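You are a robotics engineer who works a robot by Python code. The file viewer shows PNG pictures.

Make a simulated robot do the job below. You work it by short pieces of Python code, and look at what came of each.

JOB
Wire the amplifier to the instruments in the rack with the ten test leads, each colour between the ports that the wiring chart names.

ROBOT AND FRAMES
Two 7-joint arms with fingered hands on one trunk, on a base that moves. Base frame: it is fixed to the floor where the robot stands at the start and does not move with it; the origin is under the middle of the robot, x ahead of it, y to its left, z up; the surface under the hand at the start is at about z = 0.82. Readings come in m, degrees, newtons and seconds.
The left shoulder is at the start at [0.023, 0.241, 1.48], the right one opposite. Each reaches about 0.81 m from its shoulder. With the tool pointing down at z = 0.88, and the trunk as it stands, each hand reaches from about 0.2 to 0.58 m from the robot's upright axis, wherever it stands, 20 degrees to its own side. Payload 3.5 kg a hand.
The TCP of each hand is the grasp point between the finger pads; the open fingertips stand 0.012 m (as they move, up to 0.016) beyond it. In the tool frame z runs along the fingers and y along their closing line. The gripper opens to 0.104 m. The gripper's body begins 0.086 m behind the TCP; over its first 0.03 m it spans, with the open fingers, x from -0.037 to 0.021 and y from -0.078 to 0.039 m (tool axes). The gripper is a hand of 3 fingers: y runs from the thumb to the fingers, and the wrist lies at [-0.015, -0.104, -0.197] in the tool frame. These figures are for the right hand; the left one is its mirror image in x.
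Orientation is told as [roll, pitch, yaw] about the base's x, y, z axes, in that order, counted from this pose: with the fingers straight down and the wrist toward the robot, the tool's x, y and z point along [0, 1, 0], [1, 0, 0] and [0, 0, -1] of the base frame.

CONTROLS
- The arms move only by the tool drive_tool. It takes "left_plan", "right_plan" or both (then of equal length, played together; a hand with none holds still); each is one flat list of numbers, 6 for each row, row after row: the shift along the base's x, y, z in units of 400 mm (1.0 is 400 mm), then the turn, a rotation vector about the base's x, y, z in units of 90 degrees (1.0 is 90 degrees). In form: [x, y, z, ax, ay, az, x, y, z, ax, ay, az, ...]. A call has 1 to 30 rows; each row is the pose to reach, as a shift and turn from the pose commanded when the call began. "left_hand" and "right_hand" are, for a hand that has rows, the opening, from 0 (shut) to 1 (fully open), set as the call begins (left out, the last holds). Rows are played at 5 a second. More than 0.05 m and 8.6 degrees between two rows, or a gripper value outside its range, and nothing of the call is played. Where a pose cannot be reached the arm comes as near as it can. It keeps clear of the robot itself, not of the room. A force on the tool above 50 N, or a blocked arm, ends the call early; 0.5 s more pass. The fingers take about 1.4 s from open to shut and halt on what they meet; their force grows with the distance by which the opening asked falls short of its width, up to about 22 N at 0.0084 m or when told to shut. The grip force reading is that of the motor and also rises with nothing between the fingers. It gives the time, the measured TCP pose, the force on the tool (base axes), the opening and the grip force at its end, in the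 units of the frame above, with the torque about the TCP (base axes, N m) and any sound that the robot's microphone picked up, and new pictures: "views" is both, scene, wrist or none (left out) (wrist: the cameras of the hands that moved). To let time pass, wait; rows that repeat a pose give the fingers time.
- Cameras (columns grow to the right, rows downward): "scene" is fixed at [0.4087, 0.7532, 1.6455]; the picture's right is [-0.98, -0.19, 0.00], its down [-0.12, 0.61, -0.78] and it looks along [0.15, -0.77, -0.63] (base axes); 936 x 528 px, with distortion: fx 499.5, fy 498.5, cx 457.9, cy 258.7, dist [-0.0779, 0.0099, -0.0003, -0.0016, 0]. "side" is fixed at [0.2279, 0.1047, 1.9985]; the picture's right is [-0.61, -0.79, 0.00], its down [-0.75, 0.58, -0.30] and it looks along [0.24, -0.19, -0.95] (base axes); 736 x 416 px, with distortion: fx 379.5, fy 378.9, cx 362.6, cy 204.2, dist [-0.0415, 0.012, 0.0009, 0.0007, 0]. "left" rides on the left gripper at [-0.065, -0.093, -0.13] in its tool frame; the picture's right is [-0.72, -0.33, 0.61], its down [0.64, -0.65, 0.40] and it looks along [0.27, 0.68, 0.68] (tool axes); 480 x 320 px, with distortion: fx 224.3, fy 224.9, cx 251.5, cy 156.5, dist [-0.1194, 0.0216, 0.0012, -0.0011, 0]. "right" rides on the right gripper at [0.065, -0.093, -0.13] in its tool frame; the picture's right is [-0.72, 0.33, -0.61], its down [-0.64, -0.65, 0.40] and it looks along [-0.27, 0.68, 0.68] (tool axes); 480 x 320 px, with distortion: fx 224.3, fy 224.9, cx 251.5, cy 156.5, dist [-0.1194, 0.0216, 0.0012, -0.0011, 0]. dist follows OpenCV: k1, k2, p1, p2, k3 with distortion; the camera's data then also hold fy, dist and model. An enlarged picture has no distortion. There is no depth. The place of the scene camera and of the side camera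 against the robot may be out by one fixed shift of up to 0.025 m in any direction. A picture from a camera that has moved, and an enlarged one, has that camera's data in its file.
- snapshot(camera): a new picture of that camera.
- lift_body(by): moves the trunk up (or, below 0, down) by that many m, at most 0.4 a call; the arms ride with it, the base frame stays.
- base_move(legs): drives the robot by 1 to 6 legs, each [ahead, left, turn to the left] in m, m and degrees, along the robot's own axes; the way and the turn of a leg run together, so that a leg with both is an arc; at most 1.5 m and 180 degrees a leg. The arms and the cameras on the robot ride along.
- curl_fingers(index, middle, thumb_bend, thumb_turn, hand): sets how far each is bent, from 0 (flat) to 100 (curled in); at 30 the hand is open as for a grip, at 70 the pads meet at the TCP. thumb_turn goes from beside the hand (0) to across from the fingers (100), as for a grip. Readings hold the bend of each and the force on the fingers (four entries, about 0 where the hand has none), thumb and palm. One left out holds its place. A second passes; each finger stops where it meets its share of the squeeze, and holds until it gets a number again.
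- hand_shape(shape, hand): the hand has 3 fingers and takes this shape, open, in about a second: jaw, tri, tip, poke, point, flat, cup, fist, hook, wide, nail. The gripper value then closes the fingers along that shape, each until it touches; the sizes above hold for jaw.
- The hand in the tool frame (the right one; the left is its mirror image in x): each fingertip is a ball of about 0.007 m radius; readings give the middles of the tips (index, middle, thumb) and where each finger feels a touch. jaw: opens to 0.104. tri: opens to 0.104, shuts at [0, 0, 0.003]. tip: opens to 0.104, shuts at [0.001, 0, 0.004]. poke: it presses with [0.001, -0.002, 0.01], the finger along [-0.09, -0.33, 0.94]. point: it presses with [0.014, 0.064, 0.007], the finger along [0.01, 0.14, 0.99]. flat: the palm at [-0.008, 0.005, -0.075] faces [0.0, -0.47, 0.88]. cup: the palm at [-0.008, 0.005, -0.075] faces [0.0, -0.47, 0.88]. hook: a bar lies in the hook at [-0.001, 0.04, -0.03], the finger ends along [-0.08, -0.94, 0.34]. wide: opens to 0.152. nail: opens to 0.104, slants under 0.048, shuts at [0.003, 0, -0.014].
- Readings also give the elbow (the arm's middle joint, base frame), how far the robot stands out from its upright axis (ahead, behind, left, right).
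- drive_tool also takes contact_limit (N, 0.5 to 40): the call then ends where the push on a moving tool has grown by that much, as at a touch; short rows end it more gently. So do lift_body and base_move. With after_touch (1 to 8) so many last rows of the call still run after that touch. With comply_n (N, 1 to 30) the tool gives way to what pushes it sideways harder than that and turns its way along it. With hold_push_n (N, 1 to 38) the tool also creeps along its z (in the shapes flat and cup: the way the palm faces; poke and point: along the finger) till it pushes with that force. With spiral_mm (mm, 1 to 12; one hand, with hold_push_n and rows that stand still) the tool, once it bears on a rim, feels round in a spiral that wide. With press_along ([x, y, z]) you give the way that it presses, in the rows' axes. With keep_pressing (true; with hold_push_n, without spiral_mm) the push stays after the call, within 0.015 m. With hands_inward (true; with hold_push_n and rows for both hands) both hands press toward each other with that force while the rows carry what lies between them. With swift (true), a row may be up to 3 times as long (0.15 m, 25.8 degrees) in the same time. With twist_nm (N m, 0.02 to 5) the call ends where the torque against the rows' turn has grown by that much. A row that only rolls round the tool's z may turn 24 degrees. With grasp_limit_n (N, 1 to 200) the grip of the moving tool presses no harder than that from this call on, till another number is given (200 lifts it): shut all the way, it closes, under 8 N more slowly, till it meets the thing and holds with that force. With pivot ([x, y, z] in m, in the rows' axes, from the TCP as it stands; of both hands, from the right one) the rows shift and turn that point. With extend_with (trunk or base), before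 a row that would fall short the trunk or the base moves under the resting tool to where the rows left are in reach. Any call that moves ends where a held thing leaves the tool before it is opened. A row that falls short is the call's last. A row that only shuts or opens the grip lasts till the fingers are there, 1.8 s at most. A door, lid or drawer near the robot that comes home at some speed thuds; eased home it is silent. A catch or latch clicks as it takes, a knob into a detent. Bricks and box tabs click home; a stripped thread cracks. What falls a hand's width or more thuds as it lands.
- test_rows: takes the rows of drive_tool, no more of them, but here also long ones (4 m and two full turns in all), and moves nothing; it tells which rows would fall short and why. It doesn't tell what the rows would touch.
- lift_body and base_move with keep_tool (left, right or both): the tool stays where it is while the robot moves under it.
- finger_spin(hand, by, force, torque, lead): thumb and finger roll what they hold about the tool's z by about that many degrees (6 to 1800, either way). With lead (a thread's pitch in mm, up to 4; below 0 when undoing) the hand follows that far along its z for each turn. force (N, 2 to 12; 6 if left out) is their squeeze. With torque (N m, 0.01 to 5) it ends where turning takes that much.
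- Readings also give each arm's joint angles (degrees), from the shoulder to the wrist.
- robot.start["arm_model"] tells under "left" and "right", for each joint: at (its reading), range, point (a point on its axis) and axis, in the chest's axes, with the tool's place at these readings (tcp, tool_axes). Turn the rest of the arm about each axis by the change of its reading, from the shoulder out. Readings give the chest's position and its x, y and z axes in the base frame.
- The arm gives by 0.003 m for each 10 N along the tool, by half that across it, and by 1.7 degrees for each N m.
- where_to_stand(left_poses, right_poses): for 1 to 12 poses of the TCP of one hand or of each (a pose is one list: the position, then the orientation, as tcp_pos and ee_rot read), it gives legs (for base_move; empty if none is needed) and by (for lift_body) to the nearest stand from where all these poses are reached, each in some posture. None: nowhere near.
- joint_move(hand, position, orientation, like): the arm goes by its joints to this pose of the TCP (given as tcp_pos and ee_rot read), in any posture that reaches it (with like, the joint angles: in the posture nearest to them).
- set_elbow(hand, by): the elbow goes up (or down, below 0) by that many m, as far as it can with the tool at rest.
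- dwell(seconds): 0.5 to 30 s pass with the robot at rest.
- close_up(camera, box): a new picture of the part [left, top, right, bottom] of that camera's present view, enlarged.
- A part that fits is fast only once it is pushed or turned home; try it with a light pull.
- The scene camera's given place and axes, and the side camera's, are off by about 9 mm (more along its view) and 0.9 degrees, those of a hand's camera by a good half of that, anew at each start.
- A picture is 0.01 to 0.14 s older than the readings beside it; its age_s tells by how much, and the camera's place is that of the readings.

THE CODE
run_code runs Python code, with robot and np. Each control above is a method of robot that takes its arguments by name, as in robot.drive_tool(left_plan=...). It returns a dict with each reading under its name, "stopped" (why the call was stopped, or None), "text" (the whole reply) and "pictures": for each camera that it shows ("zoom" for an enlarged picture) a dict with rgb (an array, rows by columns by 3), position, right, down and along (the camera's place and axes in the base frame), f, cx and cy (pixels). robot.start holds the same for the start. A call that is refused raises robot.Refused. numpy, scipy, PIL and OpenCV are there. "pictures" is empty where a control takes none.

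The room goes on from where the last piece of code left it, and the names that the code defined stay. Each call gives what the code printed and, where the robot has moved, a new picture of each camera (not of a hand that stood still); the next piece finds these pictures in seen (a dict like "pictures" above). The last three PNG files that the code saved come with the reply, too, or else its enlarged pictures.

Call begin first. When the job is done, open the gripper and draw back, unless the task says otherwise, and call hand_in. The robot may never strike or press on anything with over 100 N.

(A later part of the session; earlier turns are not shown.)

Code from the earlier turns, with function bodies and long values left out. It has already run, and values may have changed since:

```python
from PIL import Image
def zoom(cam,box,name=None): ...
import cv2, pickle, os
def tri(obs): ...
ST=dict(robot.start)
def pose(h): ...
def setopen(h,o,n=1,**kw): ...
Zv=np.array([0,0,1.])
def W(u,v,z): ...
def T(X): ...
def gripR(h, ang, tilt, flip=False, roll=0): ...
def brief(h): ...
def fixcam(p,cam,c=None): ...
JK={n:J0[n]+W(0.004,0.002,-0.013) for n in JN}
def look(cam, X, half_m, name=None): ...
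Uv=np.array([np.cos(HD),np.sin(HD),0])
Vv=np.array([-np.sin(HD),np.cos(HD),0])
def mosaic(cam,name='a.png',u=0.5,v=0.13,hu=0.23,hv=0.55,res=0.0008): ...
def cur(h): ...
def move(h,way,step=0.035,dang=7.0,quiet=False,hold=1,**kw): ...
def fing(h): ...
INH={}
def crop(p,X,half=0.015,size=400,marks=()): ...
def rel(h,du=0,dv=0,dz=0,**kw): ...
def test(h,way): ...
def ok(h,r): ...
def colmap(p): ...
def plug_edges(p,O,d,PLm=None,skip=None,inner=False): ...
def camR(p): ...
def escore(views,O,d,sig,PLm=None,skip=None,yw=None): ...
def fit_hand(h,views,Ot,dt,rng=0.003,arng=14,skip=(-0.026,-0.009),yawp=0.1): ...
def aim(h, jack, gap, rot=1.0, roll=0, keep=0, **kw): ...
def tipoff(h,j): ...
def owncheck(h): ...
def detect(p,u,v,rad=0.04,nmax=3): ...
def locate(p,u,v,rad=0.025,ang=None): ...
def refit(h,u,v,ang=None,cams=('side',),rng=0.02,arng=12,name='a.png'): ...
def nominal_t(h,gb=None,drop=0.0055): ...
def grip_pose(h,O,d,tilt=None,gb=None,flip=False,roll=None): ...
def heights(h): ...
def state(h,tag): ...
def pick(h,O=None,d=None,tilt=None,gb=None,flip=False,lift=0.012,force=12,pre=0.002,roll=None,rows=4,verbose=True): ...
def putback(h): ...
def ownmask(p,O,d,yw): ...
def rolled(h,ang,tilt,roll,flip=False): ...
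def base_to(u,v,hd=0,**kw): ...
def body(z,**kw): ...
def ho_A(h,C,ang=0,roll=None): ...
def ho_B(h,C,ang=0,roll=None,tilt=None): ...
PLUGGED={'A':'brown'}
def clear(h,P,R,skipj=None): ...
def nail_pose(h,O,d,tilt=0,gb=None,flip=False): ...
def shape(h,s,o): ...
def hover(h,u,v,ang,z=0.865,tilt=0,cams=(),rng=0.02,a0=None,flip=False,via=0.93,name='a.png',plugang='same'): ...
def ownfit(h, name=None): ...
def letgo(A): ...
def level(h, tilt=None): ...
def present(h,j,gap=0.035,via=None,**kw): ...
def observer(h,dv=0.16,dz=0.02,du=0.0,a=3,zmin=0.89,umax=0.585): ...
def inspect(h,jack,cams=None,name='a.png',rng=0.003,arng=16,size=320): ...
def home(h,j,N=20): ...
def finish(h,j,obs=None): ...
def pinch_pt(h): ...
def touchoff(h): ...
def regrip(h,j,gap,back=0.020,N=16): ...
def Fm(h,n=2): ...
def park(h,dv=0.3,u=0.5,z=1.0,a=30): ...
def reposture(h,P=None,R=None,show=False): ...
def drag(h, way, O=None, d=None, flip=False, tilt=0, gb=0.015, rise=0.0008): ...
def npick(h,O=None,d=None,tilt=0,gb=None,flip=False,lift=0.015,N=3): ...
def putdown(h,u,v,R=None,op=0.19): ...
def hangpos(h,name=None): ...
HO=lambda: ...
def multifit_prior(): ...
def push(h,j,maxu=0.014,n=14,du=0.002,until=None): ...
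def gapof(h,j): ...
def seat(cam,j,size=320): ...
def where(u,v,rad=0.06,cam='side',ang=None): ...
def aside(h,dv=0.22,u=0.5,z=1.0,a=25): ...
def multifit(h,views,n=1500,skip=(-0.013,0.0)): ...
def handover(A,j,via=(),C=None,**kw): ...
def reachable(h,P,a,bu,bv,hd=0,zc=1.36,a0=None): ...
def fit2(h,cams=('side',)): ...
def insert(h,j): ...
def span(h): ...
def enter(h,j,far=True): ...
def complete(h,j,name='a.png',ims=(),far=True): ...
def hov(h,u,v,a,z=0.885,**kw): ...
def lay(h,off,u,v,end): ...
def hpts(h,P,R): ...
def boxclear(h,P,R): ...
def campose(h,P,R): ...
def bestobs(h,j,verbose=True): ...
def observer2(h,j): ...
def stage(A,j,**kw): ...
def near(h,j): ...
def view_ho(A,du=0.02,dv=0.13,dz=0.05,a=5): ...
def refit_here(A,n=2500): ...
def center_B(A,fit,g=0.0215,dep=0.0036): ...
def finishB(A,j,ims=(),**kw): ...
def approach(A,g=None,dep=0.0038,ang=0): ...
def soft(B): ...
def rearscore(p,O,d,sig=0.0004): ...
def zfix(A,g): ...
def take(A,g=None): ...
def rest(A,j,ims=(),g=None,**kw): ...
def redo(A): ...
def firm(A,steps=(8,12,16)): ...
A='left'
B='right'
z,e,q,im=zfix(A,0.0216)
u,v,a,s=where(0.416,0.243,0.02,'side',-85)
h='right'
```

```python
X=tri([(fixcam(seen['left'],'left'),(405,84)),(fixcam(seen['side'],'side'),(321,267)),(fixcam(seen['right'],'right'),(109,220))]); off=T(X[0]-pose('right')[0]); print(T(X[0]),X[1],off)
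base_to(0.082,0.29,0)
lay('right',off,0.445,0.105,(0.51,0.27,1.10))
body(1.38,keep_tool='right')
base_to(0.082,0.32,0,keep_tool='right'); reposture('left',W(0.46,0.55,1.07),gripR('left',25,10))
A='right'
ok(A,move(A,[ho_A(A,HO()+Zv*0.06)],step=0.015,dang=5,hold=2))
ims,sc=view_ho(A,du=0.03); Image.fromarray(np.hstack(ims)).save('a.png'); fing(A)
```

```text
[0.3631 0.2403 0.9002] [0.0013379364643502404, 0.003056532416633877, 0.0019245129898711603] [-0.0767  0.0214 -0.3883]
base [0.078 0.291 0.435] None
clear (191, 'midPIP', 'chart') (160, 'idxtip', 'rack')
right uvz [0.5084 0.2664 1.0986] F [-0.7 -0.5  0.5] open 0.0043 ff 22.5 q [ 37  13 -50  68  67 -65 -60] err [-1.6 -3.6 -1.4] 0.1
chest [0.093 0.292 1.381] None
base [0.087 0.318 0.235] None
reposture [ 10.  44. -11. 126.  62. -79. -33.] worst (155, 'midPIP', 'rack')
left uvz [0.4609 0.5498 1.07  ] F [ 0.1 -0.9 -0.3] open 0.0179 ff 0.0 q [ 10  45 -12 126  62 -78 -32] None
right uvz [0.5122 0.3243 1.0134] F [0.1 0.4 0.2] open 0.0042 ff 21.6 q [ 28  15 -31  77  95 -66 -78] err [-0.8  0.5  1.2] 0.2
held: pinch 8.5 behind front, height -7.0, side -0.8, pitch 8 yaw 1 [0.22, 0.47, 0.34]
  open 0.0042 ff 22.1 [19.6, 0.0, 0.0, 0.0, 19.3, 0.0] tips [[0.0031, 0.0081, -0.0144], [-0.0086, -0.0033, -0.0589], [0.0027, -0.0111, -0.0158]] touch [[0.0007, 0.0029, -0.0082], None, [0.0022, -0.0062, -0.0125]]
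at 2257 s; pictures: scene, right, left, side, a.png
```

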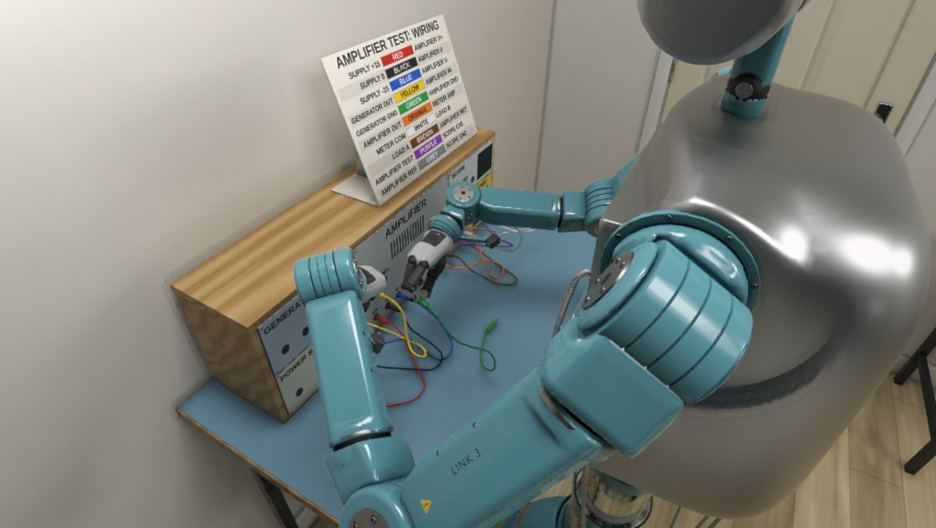

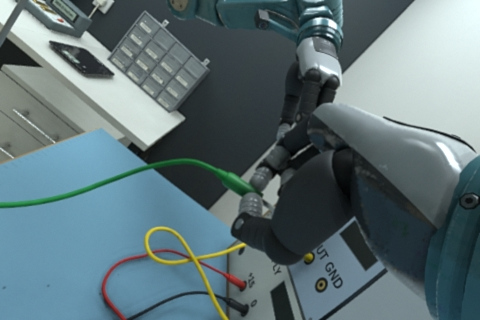

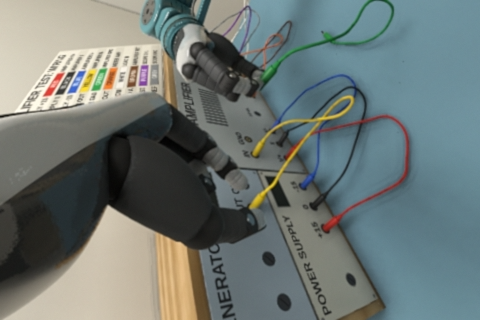

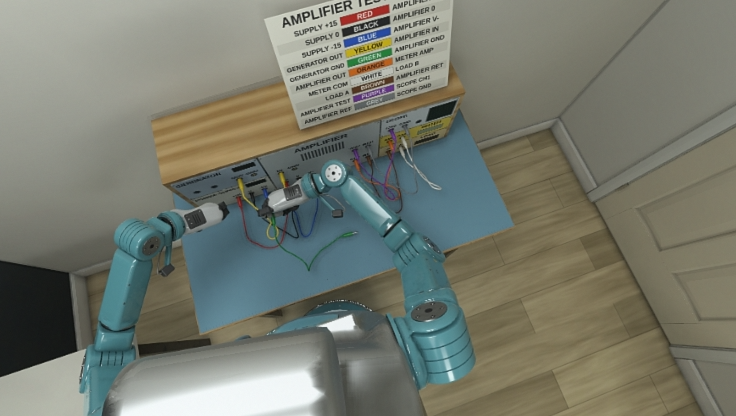

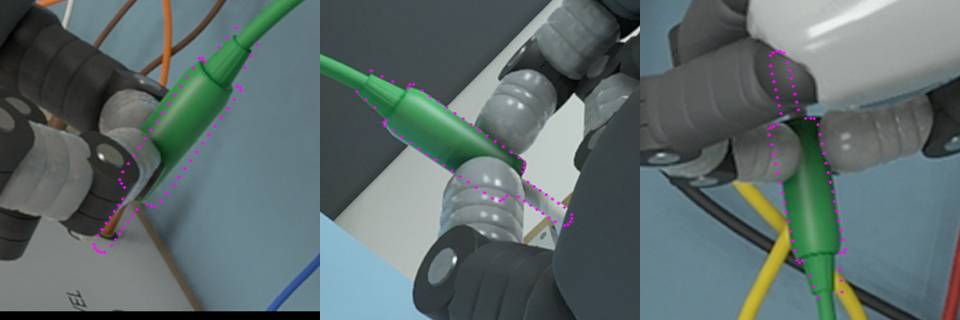

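```python
DEP=0.0043; firm.__defaults__=((8,11,13,13),)
print(rest('right','GGND',ims)); print(brief('left'))
```

```text
approach off [ 1.2 -0.2 -0.9] None
own view: dz 1.5 score 0.68 (median 0.31), error [-0.1 -0.1  0.5]
B soft 0.006 5.0 3.3 touch [0.0002, 0.0057, 0.0052] [-0.0016, -0.0047, 0.0022] A holds True
 B 8 0.0066 8.5 6.8 touch [0.0, 0.0068, 0.0041] [-0.0018, -0.0042, 0.0017] tips [-0.0015, 0.01, 0.0039] [0.0003, -0.01, 0.0028]
 B 11 0.0047 10.2 9.0 touch [-0.002, 0.0066, 0.0055] [-0.0012, -0.0036, 0.0028] tips [-0.0022, 0.0098, 0.0043] [-0.0015, -0.0094, 0.0035]
 B 13 0.0054 12.8 11.1 touch [-0.0004, 0.0057, 0.0042] [-0.0007, -0.0046, 0.0019] tips [-0.0011, 0.0099, 0.0036] [-0.0011, -0.0085, 0.0026]
 B 13 0.0051 13.0 11.1 touch [0.0003, 0.0064, 0.0039] [-0.0008, -0.0038, 0.002] tips [-0.0011, 0.0099, 0.0036] [-0.0011, -0.0085, 0.0026]
tilt 35 clear at home (8, 'thumbIP', 'GOUT')
observer (0.16, 0.58, 0.02, 23, 21) 1.28
fit [np.float64(0.49), np.float64(0.31)] dx [-0.2  1.7  0.2 -0.6 -2.  -0.5] yaw/pitch [1.1 4. ] tip-port [-36.4  -1.6   3.5]
touch [[-0.0007, 0.005, 0.0038], None, [-0.0013, -0.0045, 0.0022]]
fit [np.float64(0.37), np.float64(0.19)] dx [-0.8  0.3  0.6  0.5 -0.5 -0.3] yaw/pitch [-1.   1.2] tip-port [-7.7 -1.1  1.1]
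before port [-2.1  0.3 -0. ]
entered [ 5.2 -0.2 -1.6] F [-1.  -0.6 -0.1]
  push (u/F/Fz) -35/3/0 -31/4/-0 -30/8/2 -29/9/2 until span 0.0109 touch -0.2
heard snap
  push (u/F/Fz) -28/10/1 -25/8/-0 -23/10/1 snap span 0.0091 touch -0.5
gap GGND left -2.0 mm score 0.20
True
left uvz [0.5777 0.3458 1.0442] F [ 0.9 -0.3  0.1] open 0.0225 ff 0.0 q [ 33  16 -40  99  44 -66 -58]
at 2309 s; pictures: scene, right, left, side, c.png, a.png, b.png
```

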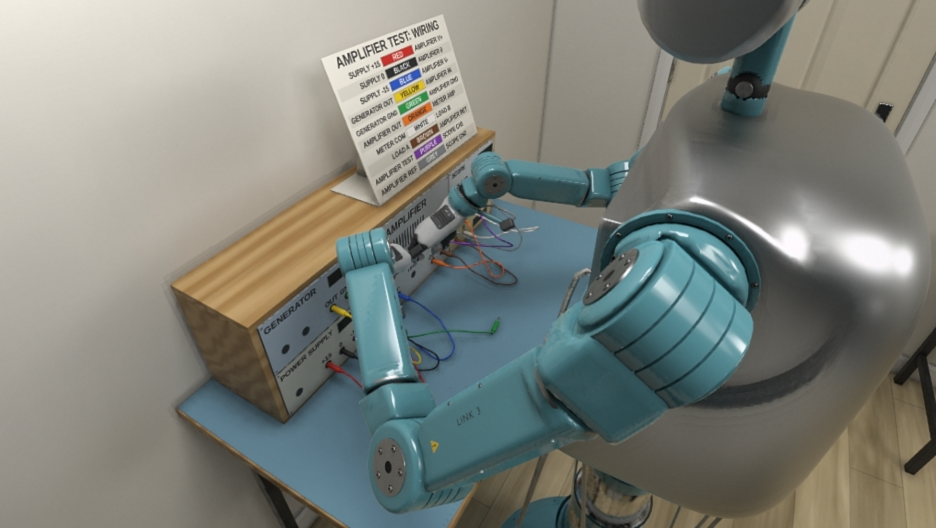

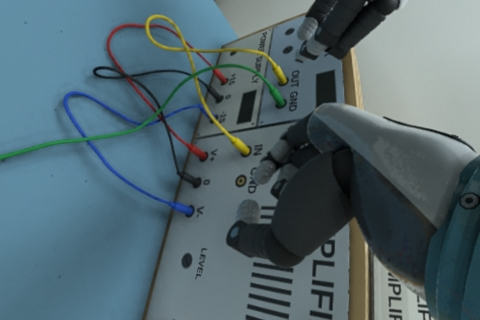

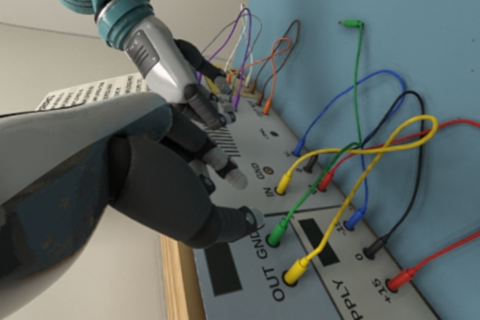

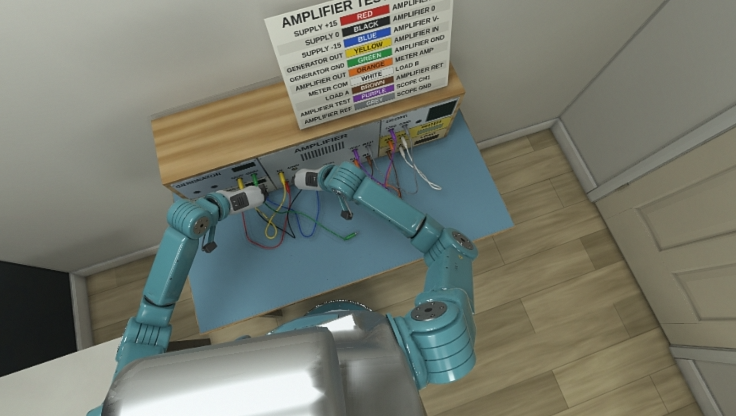

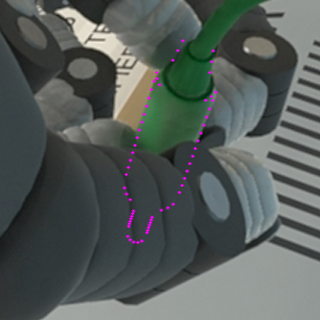

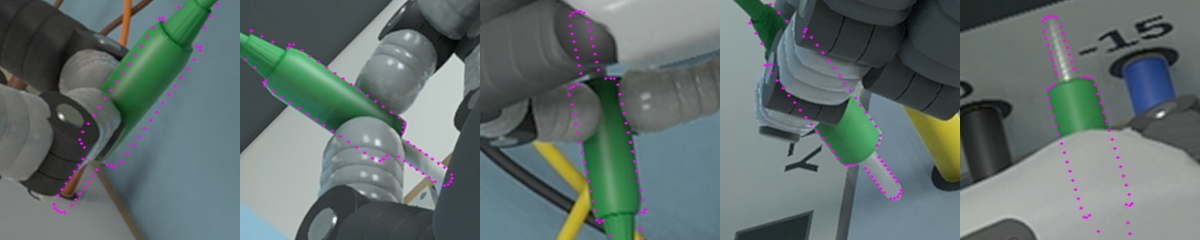

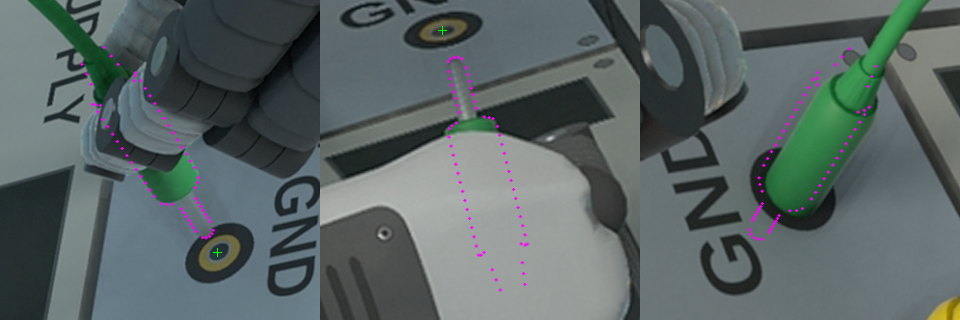

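```python
move('left',[(W(0.53,0.42,1.08),gripR('left',10,20)),(W(0.47,0.53,1.08),gripR('left',25,10))],quiet=True); reposture('left')
move('right',[(W(0.52,0.16,1.03),gripR('right',-30,15)),(W(0.44,0.12,1.0),gripR('right',-60,0))],quiet=True)
base_to(0.082,0.24,0); body(1.36)
shape('right','nail',0.17)
u,v,a,s=where(0.44,0.125,0.04,'left',-70)
s=hov('right',u,v,a)
```

```text
reposture [ 15.  40. -14. 126.  59. -82. -29.] worst (151, 'midPIP', 'rack')
left uvz [0.47   0.5297 1.0793] F [-0.1 -0.3  0.1] open 0.0225 ff 0.0 q [ 14  40 -14 126  59 -82 -30] None
base [0.081 0.243 0.335] None
chest [0.094 0.242 1.36 ] None
seen at [0.435 0.131] ang -81 score 0.52
right uvz [0.433  0.1266 0.8869] F [0.8 0.1 0.3] open 0.018 ff 0.1 q [ -2  19 -36 114  -7 -68  34] err [-2.4  0.6  1.9] 0.2
plug front [0.4389 0.117  0.824 ] centre [0.437 0.132] ang -80.9 score 0.63
at 2318 s; pictures: scene, right, left, side, a.png
```

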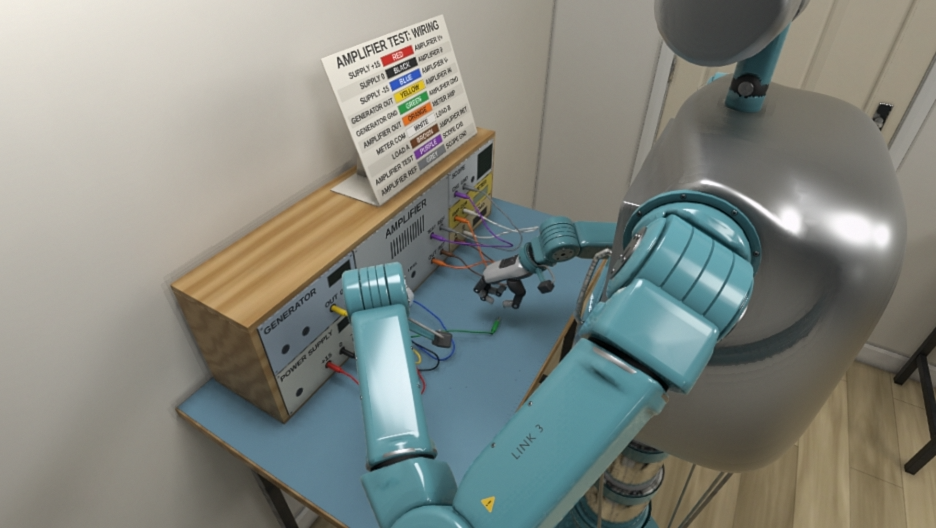

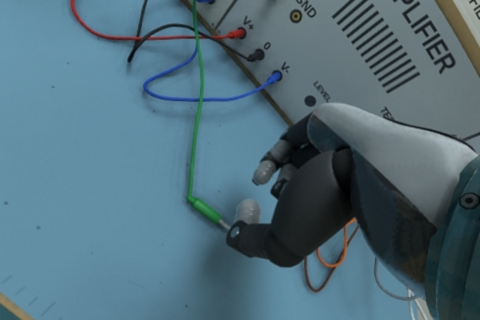

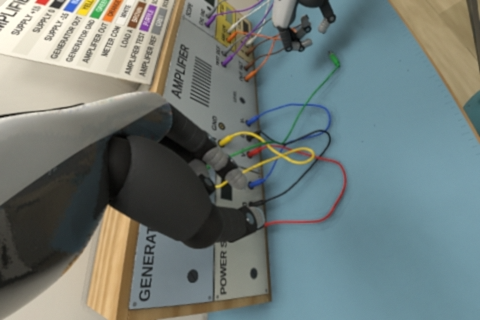

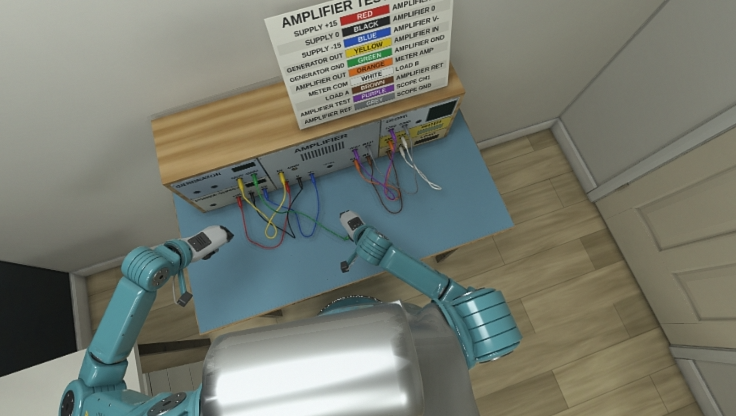

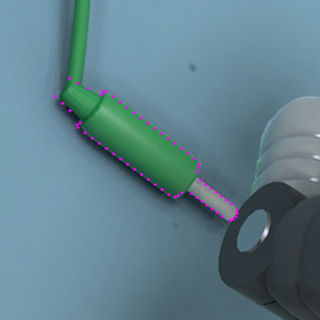

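```python
A='right'
if npick(A,gb=0.0063):
    ownfit(A,'b.png')
    ok(A,move(A,[(W(0.44,0.135,0.90),None),(W(0.47,0.16,0.97),gripR(A,-40,0)),(W(0.50,0.19,1.0),gripR(A,0,0)),ho_A(A,HO()+Zv*0.055-Vv*0.02)],step=0.018,dang=5,hold=2))
    ims,sc=view_ho(A,du=0.03); Image.fromarray(np.hstack(ims)).save('c.png'); fing(A)
```

```text
picked z 0.8263 Fz -0.1 tips above table [19.4 23. ] depth 0.0 open 0.0036 ff 21.6 18.8 18.8 touch [0.0016, 0.0034, -0.0094] [0.0016, -0.0055, -0.0107]
own fit: pinch 3.2 mm behind front, height -4.0, pitch 9.0, score 0.46
right uvz [0.5104 0.2288 1.0071] F [-0.2  0.7  0. ] open 0.0031 ff 21.6 q [ 29  18 -31  80  96 -68 -77] err [-2.6  0.2 -0.1] 0.2
held: pinch 6.1 behind front, height -4.2, side -0.4, pitch 10 yaw 1 [0.33, 0.45, 0.4]
  open 0.0031 ff 22.0 [19.0, 0.1, 0.1, 0.1, 18.3, 0.2] tips [[0.0031, 0.0082, -0.0126], [-0.0089, -0.0019, -0.0581], [0.0033, -0.0113, -0.0146]] touch [[0.0023, 0.0033, -0.0104], None, [0.0033, -0.0055, -0.0109]]
at 2337 s; pictures: scene, right, left, side, b.png, c.png
```

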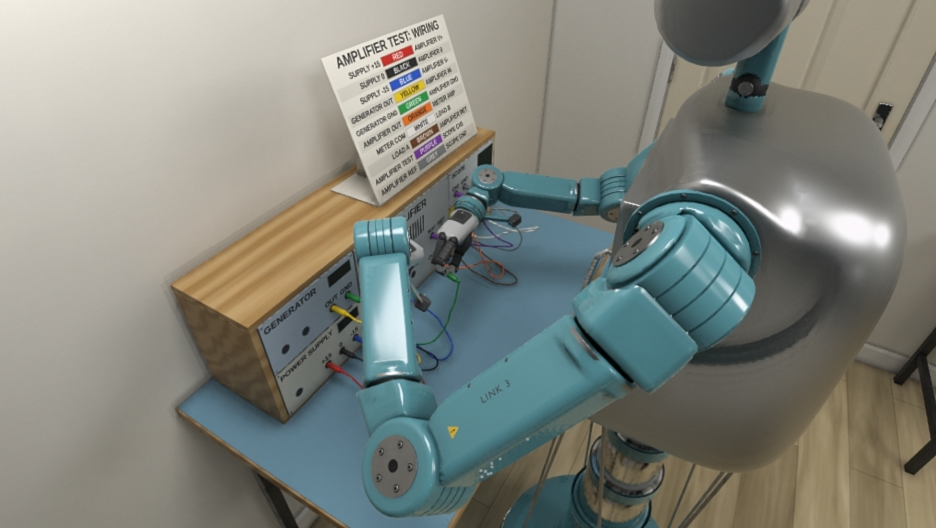

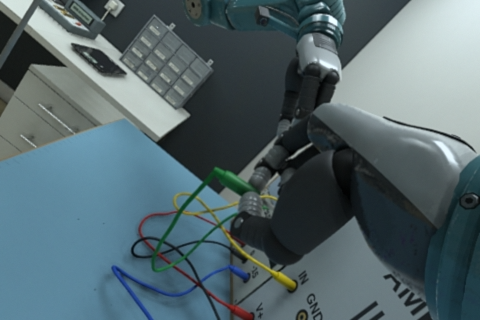

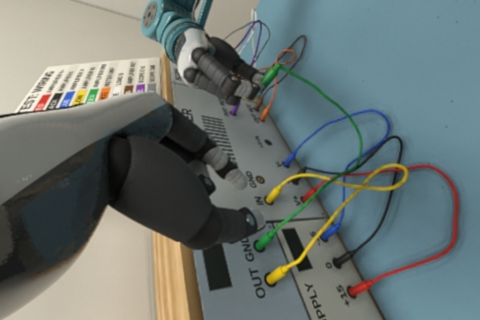

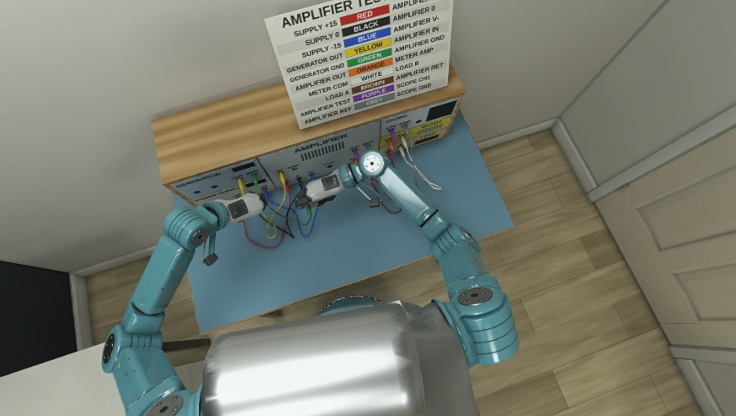

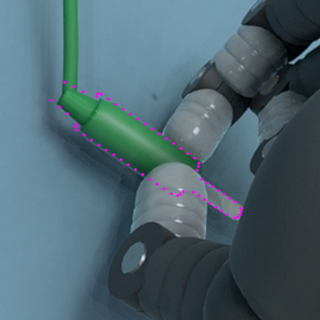

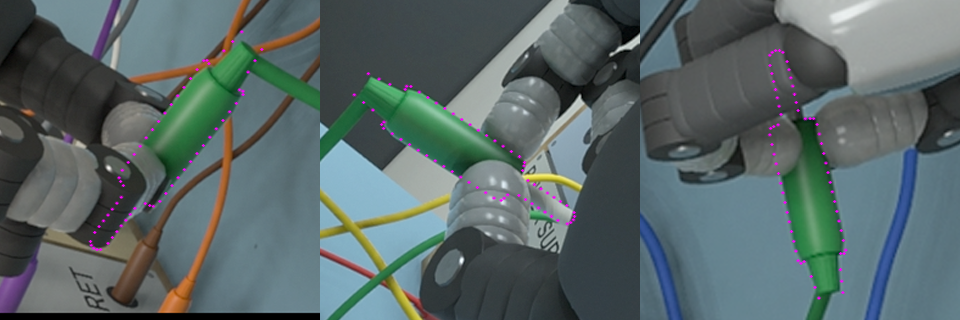

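```python
take('right'); h='left'; j='AGND'
im2,sc=stage('right',j); Image.fromarray(np.hstack(im2)).save('a.png'); print(ST.get('left_touch'))
```

```text
approach off [ 0.7 -1.5 -0.7] None
own view: dz -1.2 score 0.59 (median 0.29), error [ 0.2 -1.  -1.6]
B soft 0.0071 4.7 3.4 touch [0.0002, 0.0066, 0.0042] [-0.0011, -0.0039, 0.0028] A holds True
 B 8 0.007 7.9 6.9 touch [-0.0014, 0.0047, 0.0043] [-0.0003, -0.0055, 0.0031] tips [-0.0012, 0.0102, 0.0033] [-0.0006, -0.0102, 0.0035]
 B 11 0.0064 10.5 9.5 touch [0.0001, 0.0061, 0.0043] [-0.0014, -0.0044, 0.0031] tips [-0.0012, 0.0102, 0.0033] [0.0008, -0.0099, 0.0021]
 B 13 0.0058 12.9 11.9 touch [-0.0001, 0.0057, 0.0044] [-0.0009, -0.0045, 0.0034] tips [-0.0012, 0.0102, 0.0033] [-0.0002, -0.01, 0.0035]
 B 13 0.0059 13.0 11.7 touch [-0.0004, 0.0061, 0.0045] [-0.0013, -0.0054, 0.0025] tips [-0.0012, 0.0102, 0.0033] [-0.0002, -0.01, 0.0035]
tilt 35 clear at home (7, 'thumbIP', 'IN')
observer (0.16, 0.58, 0.05, 14, 15) 1.26
fit [np.float64(0.42), np.float64(0.5)] dx [-1.2  2.3  2.8  0.3  1.5  0. ] yaw/pitch [-0.8 -2.9] tip-port [-37.   -2.4  -3.4]
[[-0.0015, 0.0058, 0.0045], None, [-0.001, -0.0041, 0.0028]]
at 2358 s; pictures: scene, right, left, side, c.png, a.png
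```

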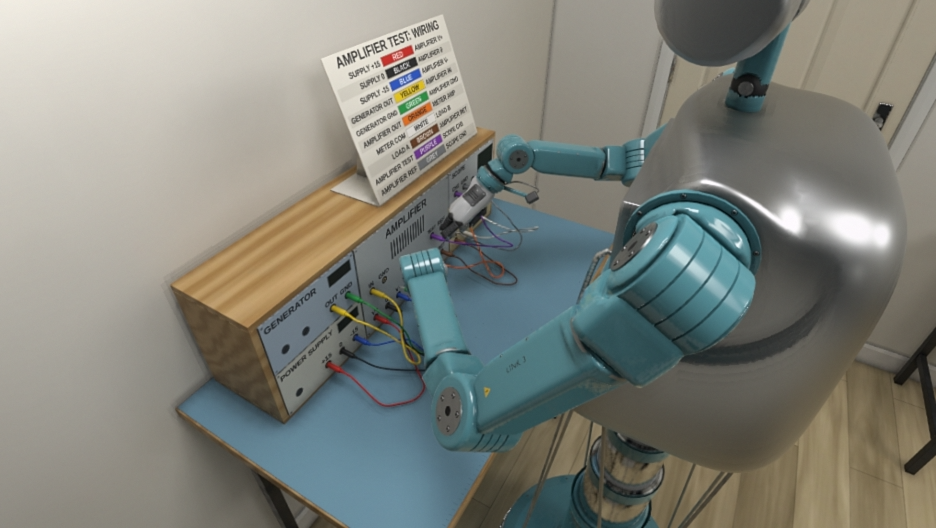

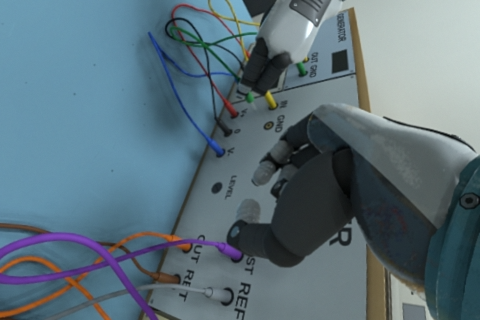

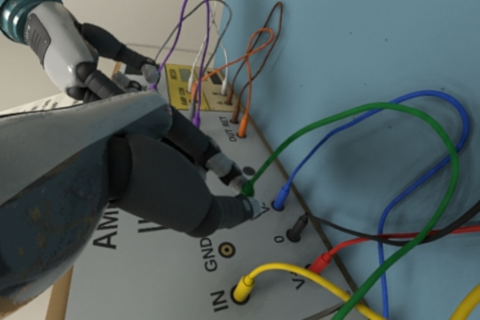

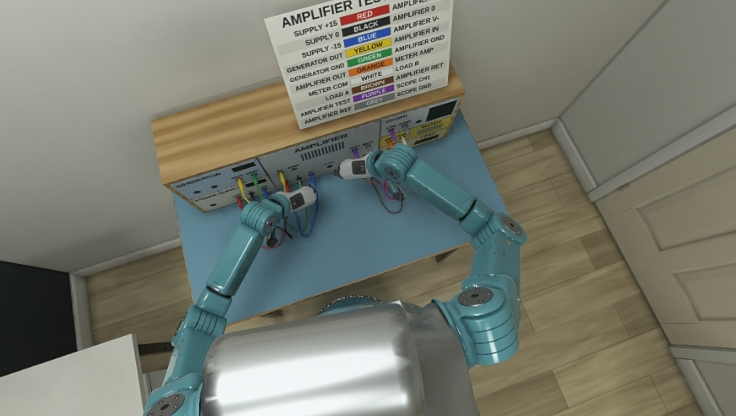

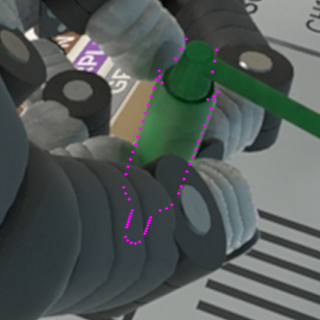

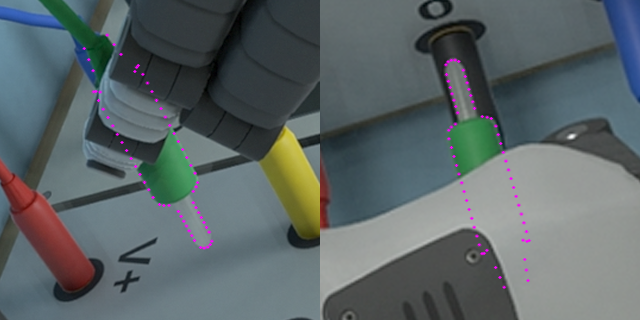

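```python
im3,sc=near(h,j); Image.fromarray(np.hstack(im3)).save('b.png')
if max(sc)>0.28 and min(sc)>0.17: print(complete(h,j,'b.png',ims=im3,far=False))
```

```text
fit [np.float64(0.36), np.float64(0.27)] dx [ 0.1  0.5  0.1  0.8 -0.7 -0. ] yaw/pitch [-1.6  0.9] tip-port [-6.1 -0.4 -0.7]
before port [-2.3  0.7 -0.3]
entered [ 5.1 -1.6  0.2] F [-2.2 -0.6 -0.3]
  push (u/F/Fz) -27/-3/2 -28/3/-1 -25/6/1 until span 0.0112 touch 0.2
heard snap
  push (u/F/Fz) -24/9/0 -24/12/0 -21/9/0 snap span 0.0093 touch 0.5
gap AGND left 0.3 mm score 0.24
True
at 2377 s; pictures: scene, left, side, b.png
```

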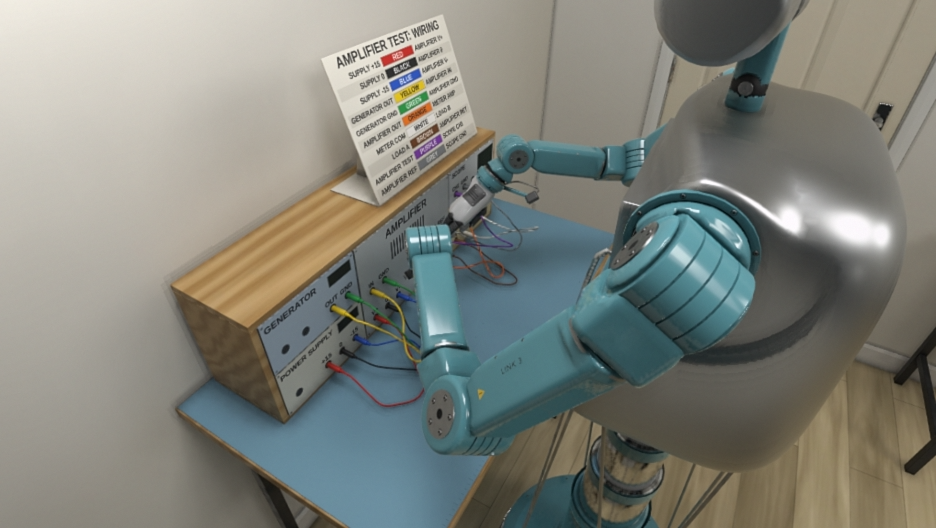

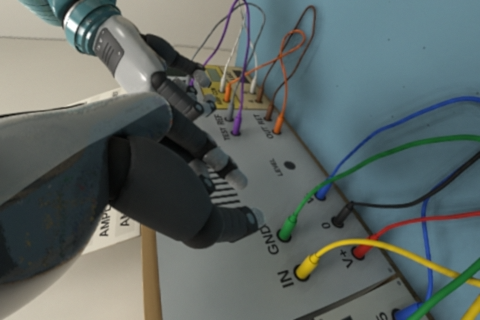

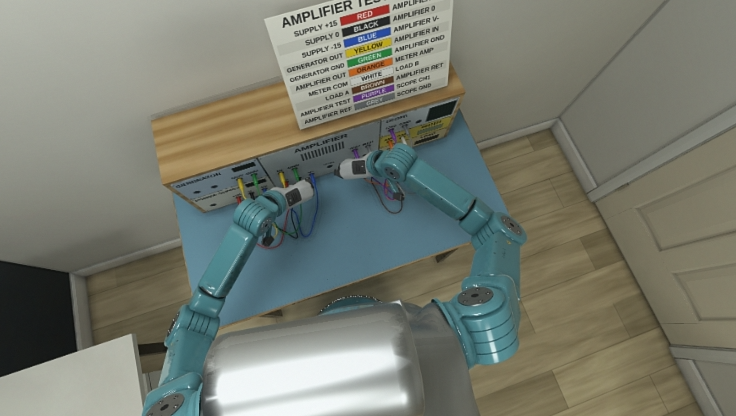

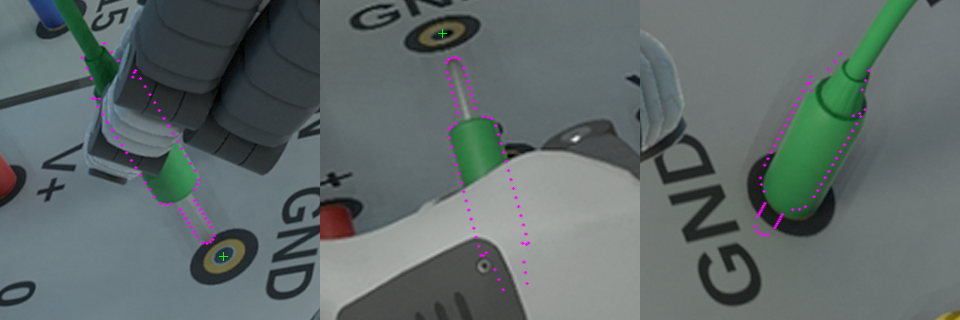

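```python
move('right',[(W(0.53,0.07,1.07),gripR('right',-20,20)),(W(0.44,-0.02,1.10),gripR('right',-35,5))],quiet=True); reposture('right')
move('left',[(W(0.53,0.27,1.06),gripR('left',5,25)),(W(0.44,0.50,1.10),gripR('left',35,5))],quiet=True); reposture('left')
base_to(-0.06,0.20,0)
order=['+15','S0','-15','V+','A0','V-','GOUT','GGND','IN','AGND','OUT','RET','TEST','REF','A','B','AMP','COM','CH1','SGND']
def sheet(cam,js,name,half=0.02,size=260,ncol=5):
    out=[]
    for j in js:
        p=look(cam,JK[j]-Uv*0.008,0.03); im=crop(p,JK[j]-Uv*0.008,half,size).copy(); cv2.putText(im,j+' '+PLUGGED[j],(4,size-8),0,0.55,(255,255,255),2,cv2.LINE_AA); out.append(im)
    while len(out)%ncol: out.append(np.zeros_like(out[0]))
    Image.fromarray(np.vstack([np.hstack(out[i:i+ncol]) for i in range(0,len(out),ncol)])).save(name)
sheet('side',order,'a.png')
sheet('scene',order,'b.png')
zoom('side',[255,0,465,135],'c.png'); print(PLUGGED)
```

```text
reposture [  8.  47.   2. 132.  68. -86. -20.] worst (178, 'midPIP', 'rack')
right uvz [ 0.4393 -0.0195  1.1009] F [-0.2 -0.7  0. ] open 0.0167 ff 0.1 q [  8  46   2 132  68 -87 -20] None
reposture [  9.  46.   0. 132.  68. -87. -20.] worst (177, 'midPIP', 'rack')
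left uvz [0.4395 0.4996 1.1004] F [ 0.5  0.2 -0.6] open 0.021 ff 0.0 q [ 10  47   0 132  68 -86 -20] None
base [-0.063  0.2    0.335] None
{'A': 'brown', 'RET': 'brown', 'B': 'white', 'COM': 'white', 'OUT': 'orange', 'AMP': 'orange', 'TEST': 'purple', 'REF': 'grey', 'SGND': 'grey', 'CH1': 'purple', '-15': 'blue', 'V-': 'blue', 'S0': 'black', 'A0': 'black', '+15': 'red', 'V+': 'red', 'IN': 'yellow', 'GOUT': 'yellow', 'GGND': 'green', 'AGND': 'green'}
at 2386 s; pictures: scene, right, left, side, a.png, b.png, c.png
```

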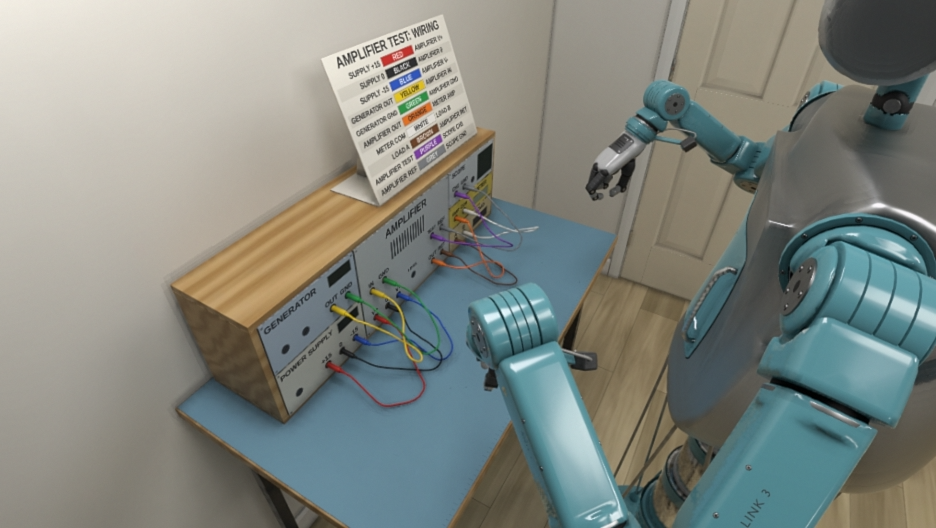

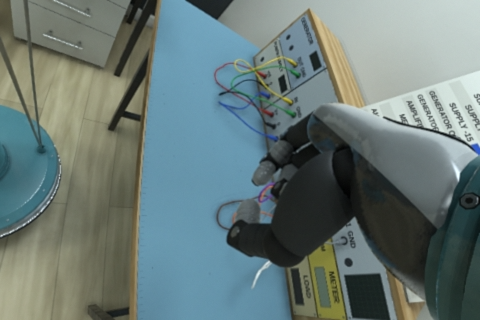

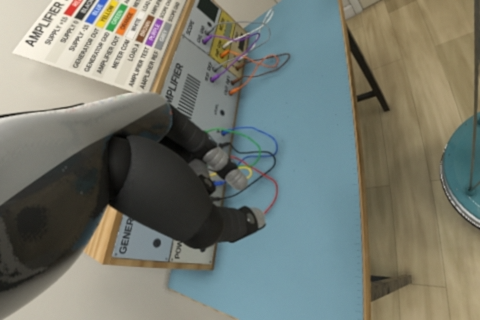

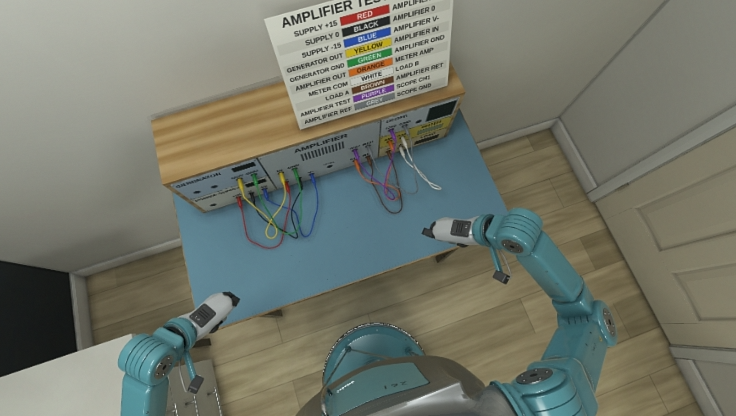

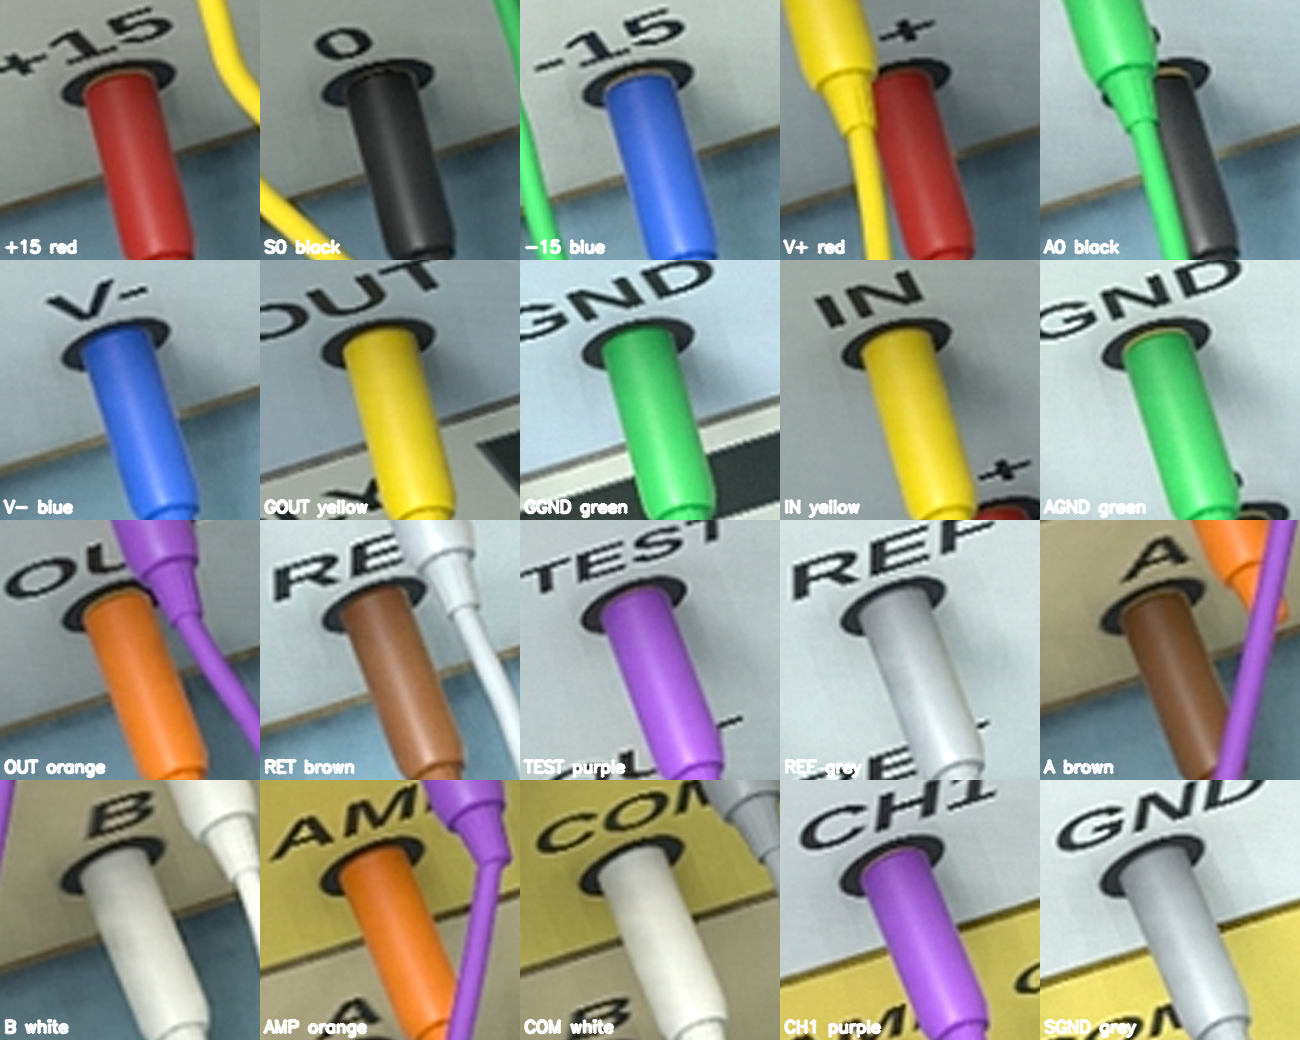

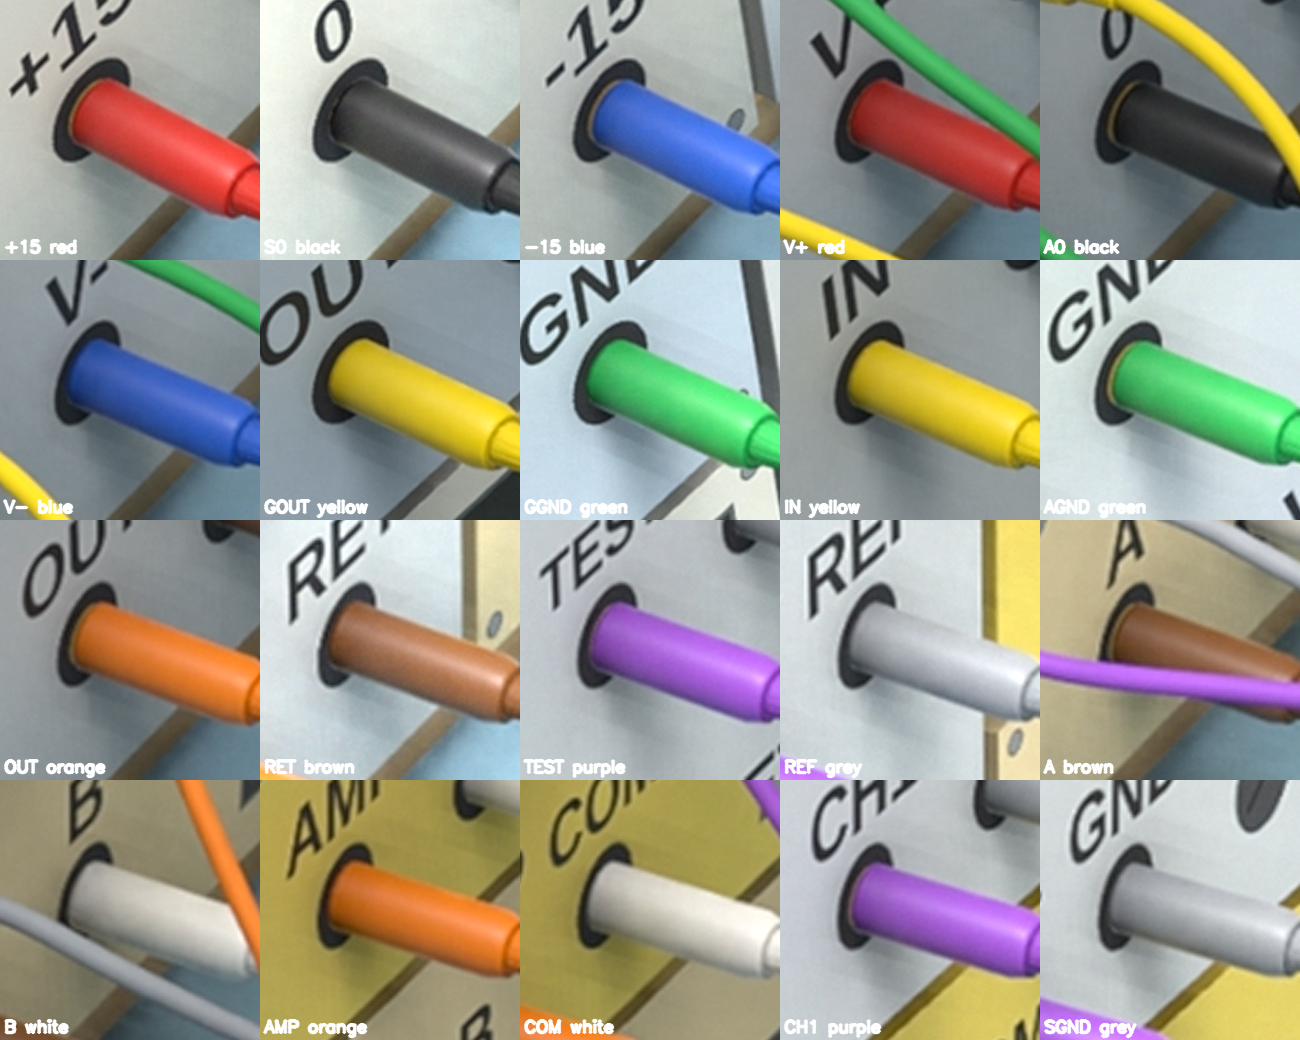

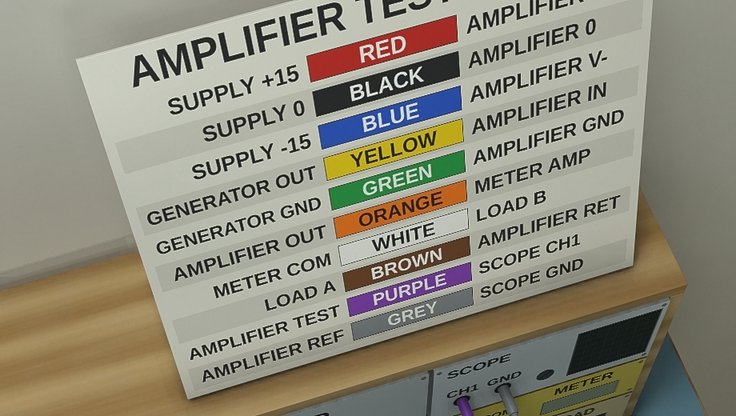

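```python
for j in ['AGND','A0','+15','-15','S0','OUT','A','CH1']:
    for h in('left','right'):
        for tl in(35,45):
            R=gripR(h,0,tl); P=JK[j]-Uv*0.022-R@np.array([0,0,0.0033]); print(j,h,tl,clear(h,P,R,skipj=j),end=' | ')
    print()
def goto_plug(h,j,tilt=35,back=0.022,op=0.19):
    R=gripR(h,0,tilt); X=JK[j]-Uv*back+Zv*0.0002; P=X-R@np.array([0,0,0.0036]); shape(h,'tip',op)
    way=[(P+W(-0.075,0,0.075),R),(P+W(-0.012,0,0.020),None)]; t=test(h,way+[(P+Uv*0.008,None)])
    if not t.startswith('every row'): raise SystemExit(t)
    move(h,way[:1],quiet=True,hold=0); r=move(h,way[1:],quiet=True,hold=2,step=0.012,contact_limit=3)
    if r['stopped']: raise SystemExit('touched on the way')
    e=way[1][0]-pose(h)[0]
    r=move(h,[(P+e*0.6,None)],quiet=True,hold=2,step=0.004,contact_limit=3); e=P-pose(h)[0]
    if r['stopped']: raise SystemExit('touched near the plug')
    if np.linalg.norm(e)>0.0009: move(h,[(cur(h)[0]+e*0.7,None)],quiet=True,hold=2)
    ST.pop(h+'_touch',None); setopen(h,0.0,n=4,grasp_limit_n=17); print('gripped',j,'span',round(span(h),4),'touch',touchoff(h),'F',T(ST[h+'_force']).round(1))
def gapim(j,size=300): return [crop(look(c,JK[j]-Uv*0.008,0.03),JK[j]-Uv*0.008,0.02,size) for c in('side','scene')]
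base_to(0.082,0.22,0)
h='left'; j='AGND'; goto_plug(h,j)
for k in range(3):
    r=rel(h,-0.0007,quiet=True,hold=3,step=0.001); F=T(ST[h+'_force']); print('pull',F.round(1),(T(pinch_pt(h)-JK[j])*1e3).round(1),r.get('heard'))
    if F[0]>2.2: break
Image.fromarray(np.hstack(gapim(j))).save('a.png')
```

```text
AGND left 35 (7, 'thumbIP', 'IN') | AGND left 45 (6, 'thumbIP', 'IN') | AGND right 35 (8, 'idxtip', 'IN') | AGND right 45 (7, 'idxPIP', 'IN') | 
A0 left 35 (2, 'thumbbase', 'IN') | A0 left 45 (6, 'thumbIP', 'V+') | A0 right 35 (6, 'body1', 'IN') | A0 right 45 (6, 'thumbIP', 'V-') | 
+15 left 35 (8, 'idxtip', 'S0') | +15 left 45 (7, 'idxPIP', 'S0') | +15 right 35 (7, 'thumbIP', 'S0') | +15 right 45 (6, 'thumbIP', 'S0') | 
-15 left 35 (7, 'thumbIP', 'S0') | -15 left 45 (6, 'thumbIP', 'S0') | -15 right 35 (8, 'thumbbase', 'IN') | -15 right 45 (7, 'idxPIP', 'S0') | 
S0 left 35 (7, 'thumbIP', '+15') | S0 left 45 (6, 'thumbIP', '+15') | S0 right 35 (7, 'thumbIP', '-15') | S0 right 45 (6, 'thumbIP', '-15') | 
OUT left 35 (6, 'body1', 'REF') | OUT left 45 (7, 'idxPIP', 'RET') | OUT right 35 (2, 'thumbbase', 'REF') | OUT right 45 (6, 'thumbIP', 'RET') | 
A left 35 (8, 'idxtip', 'B') | A left 45 (7, 'idxPIP', 'B') | A right 35 (1, 'thumbbase', 'COM') | A right 45 (6, 'thumbIP', 'B') | 
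CH1 left 35 (8, 'idxtip', 'SGND') | CH1 left 45 (7, 'idxPIP', 'SGND') | CH1 right 35 (7, 'thumbIP', 'SGND') | CH1 right 45 (6, 'thumbIP', 'SGND') | 
base [0.084 0.216 0.435] None
gripped AGND span 0.01 touch 0.9 F [-0.5 -1.3  0.1]
pull [ 2.5 -1.  -0.2] [-23.2   0.3   0.4] None
at 2401 s; pictures: scene, right, left, side, a.png
```

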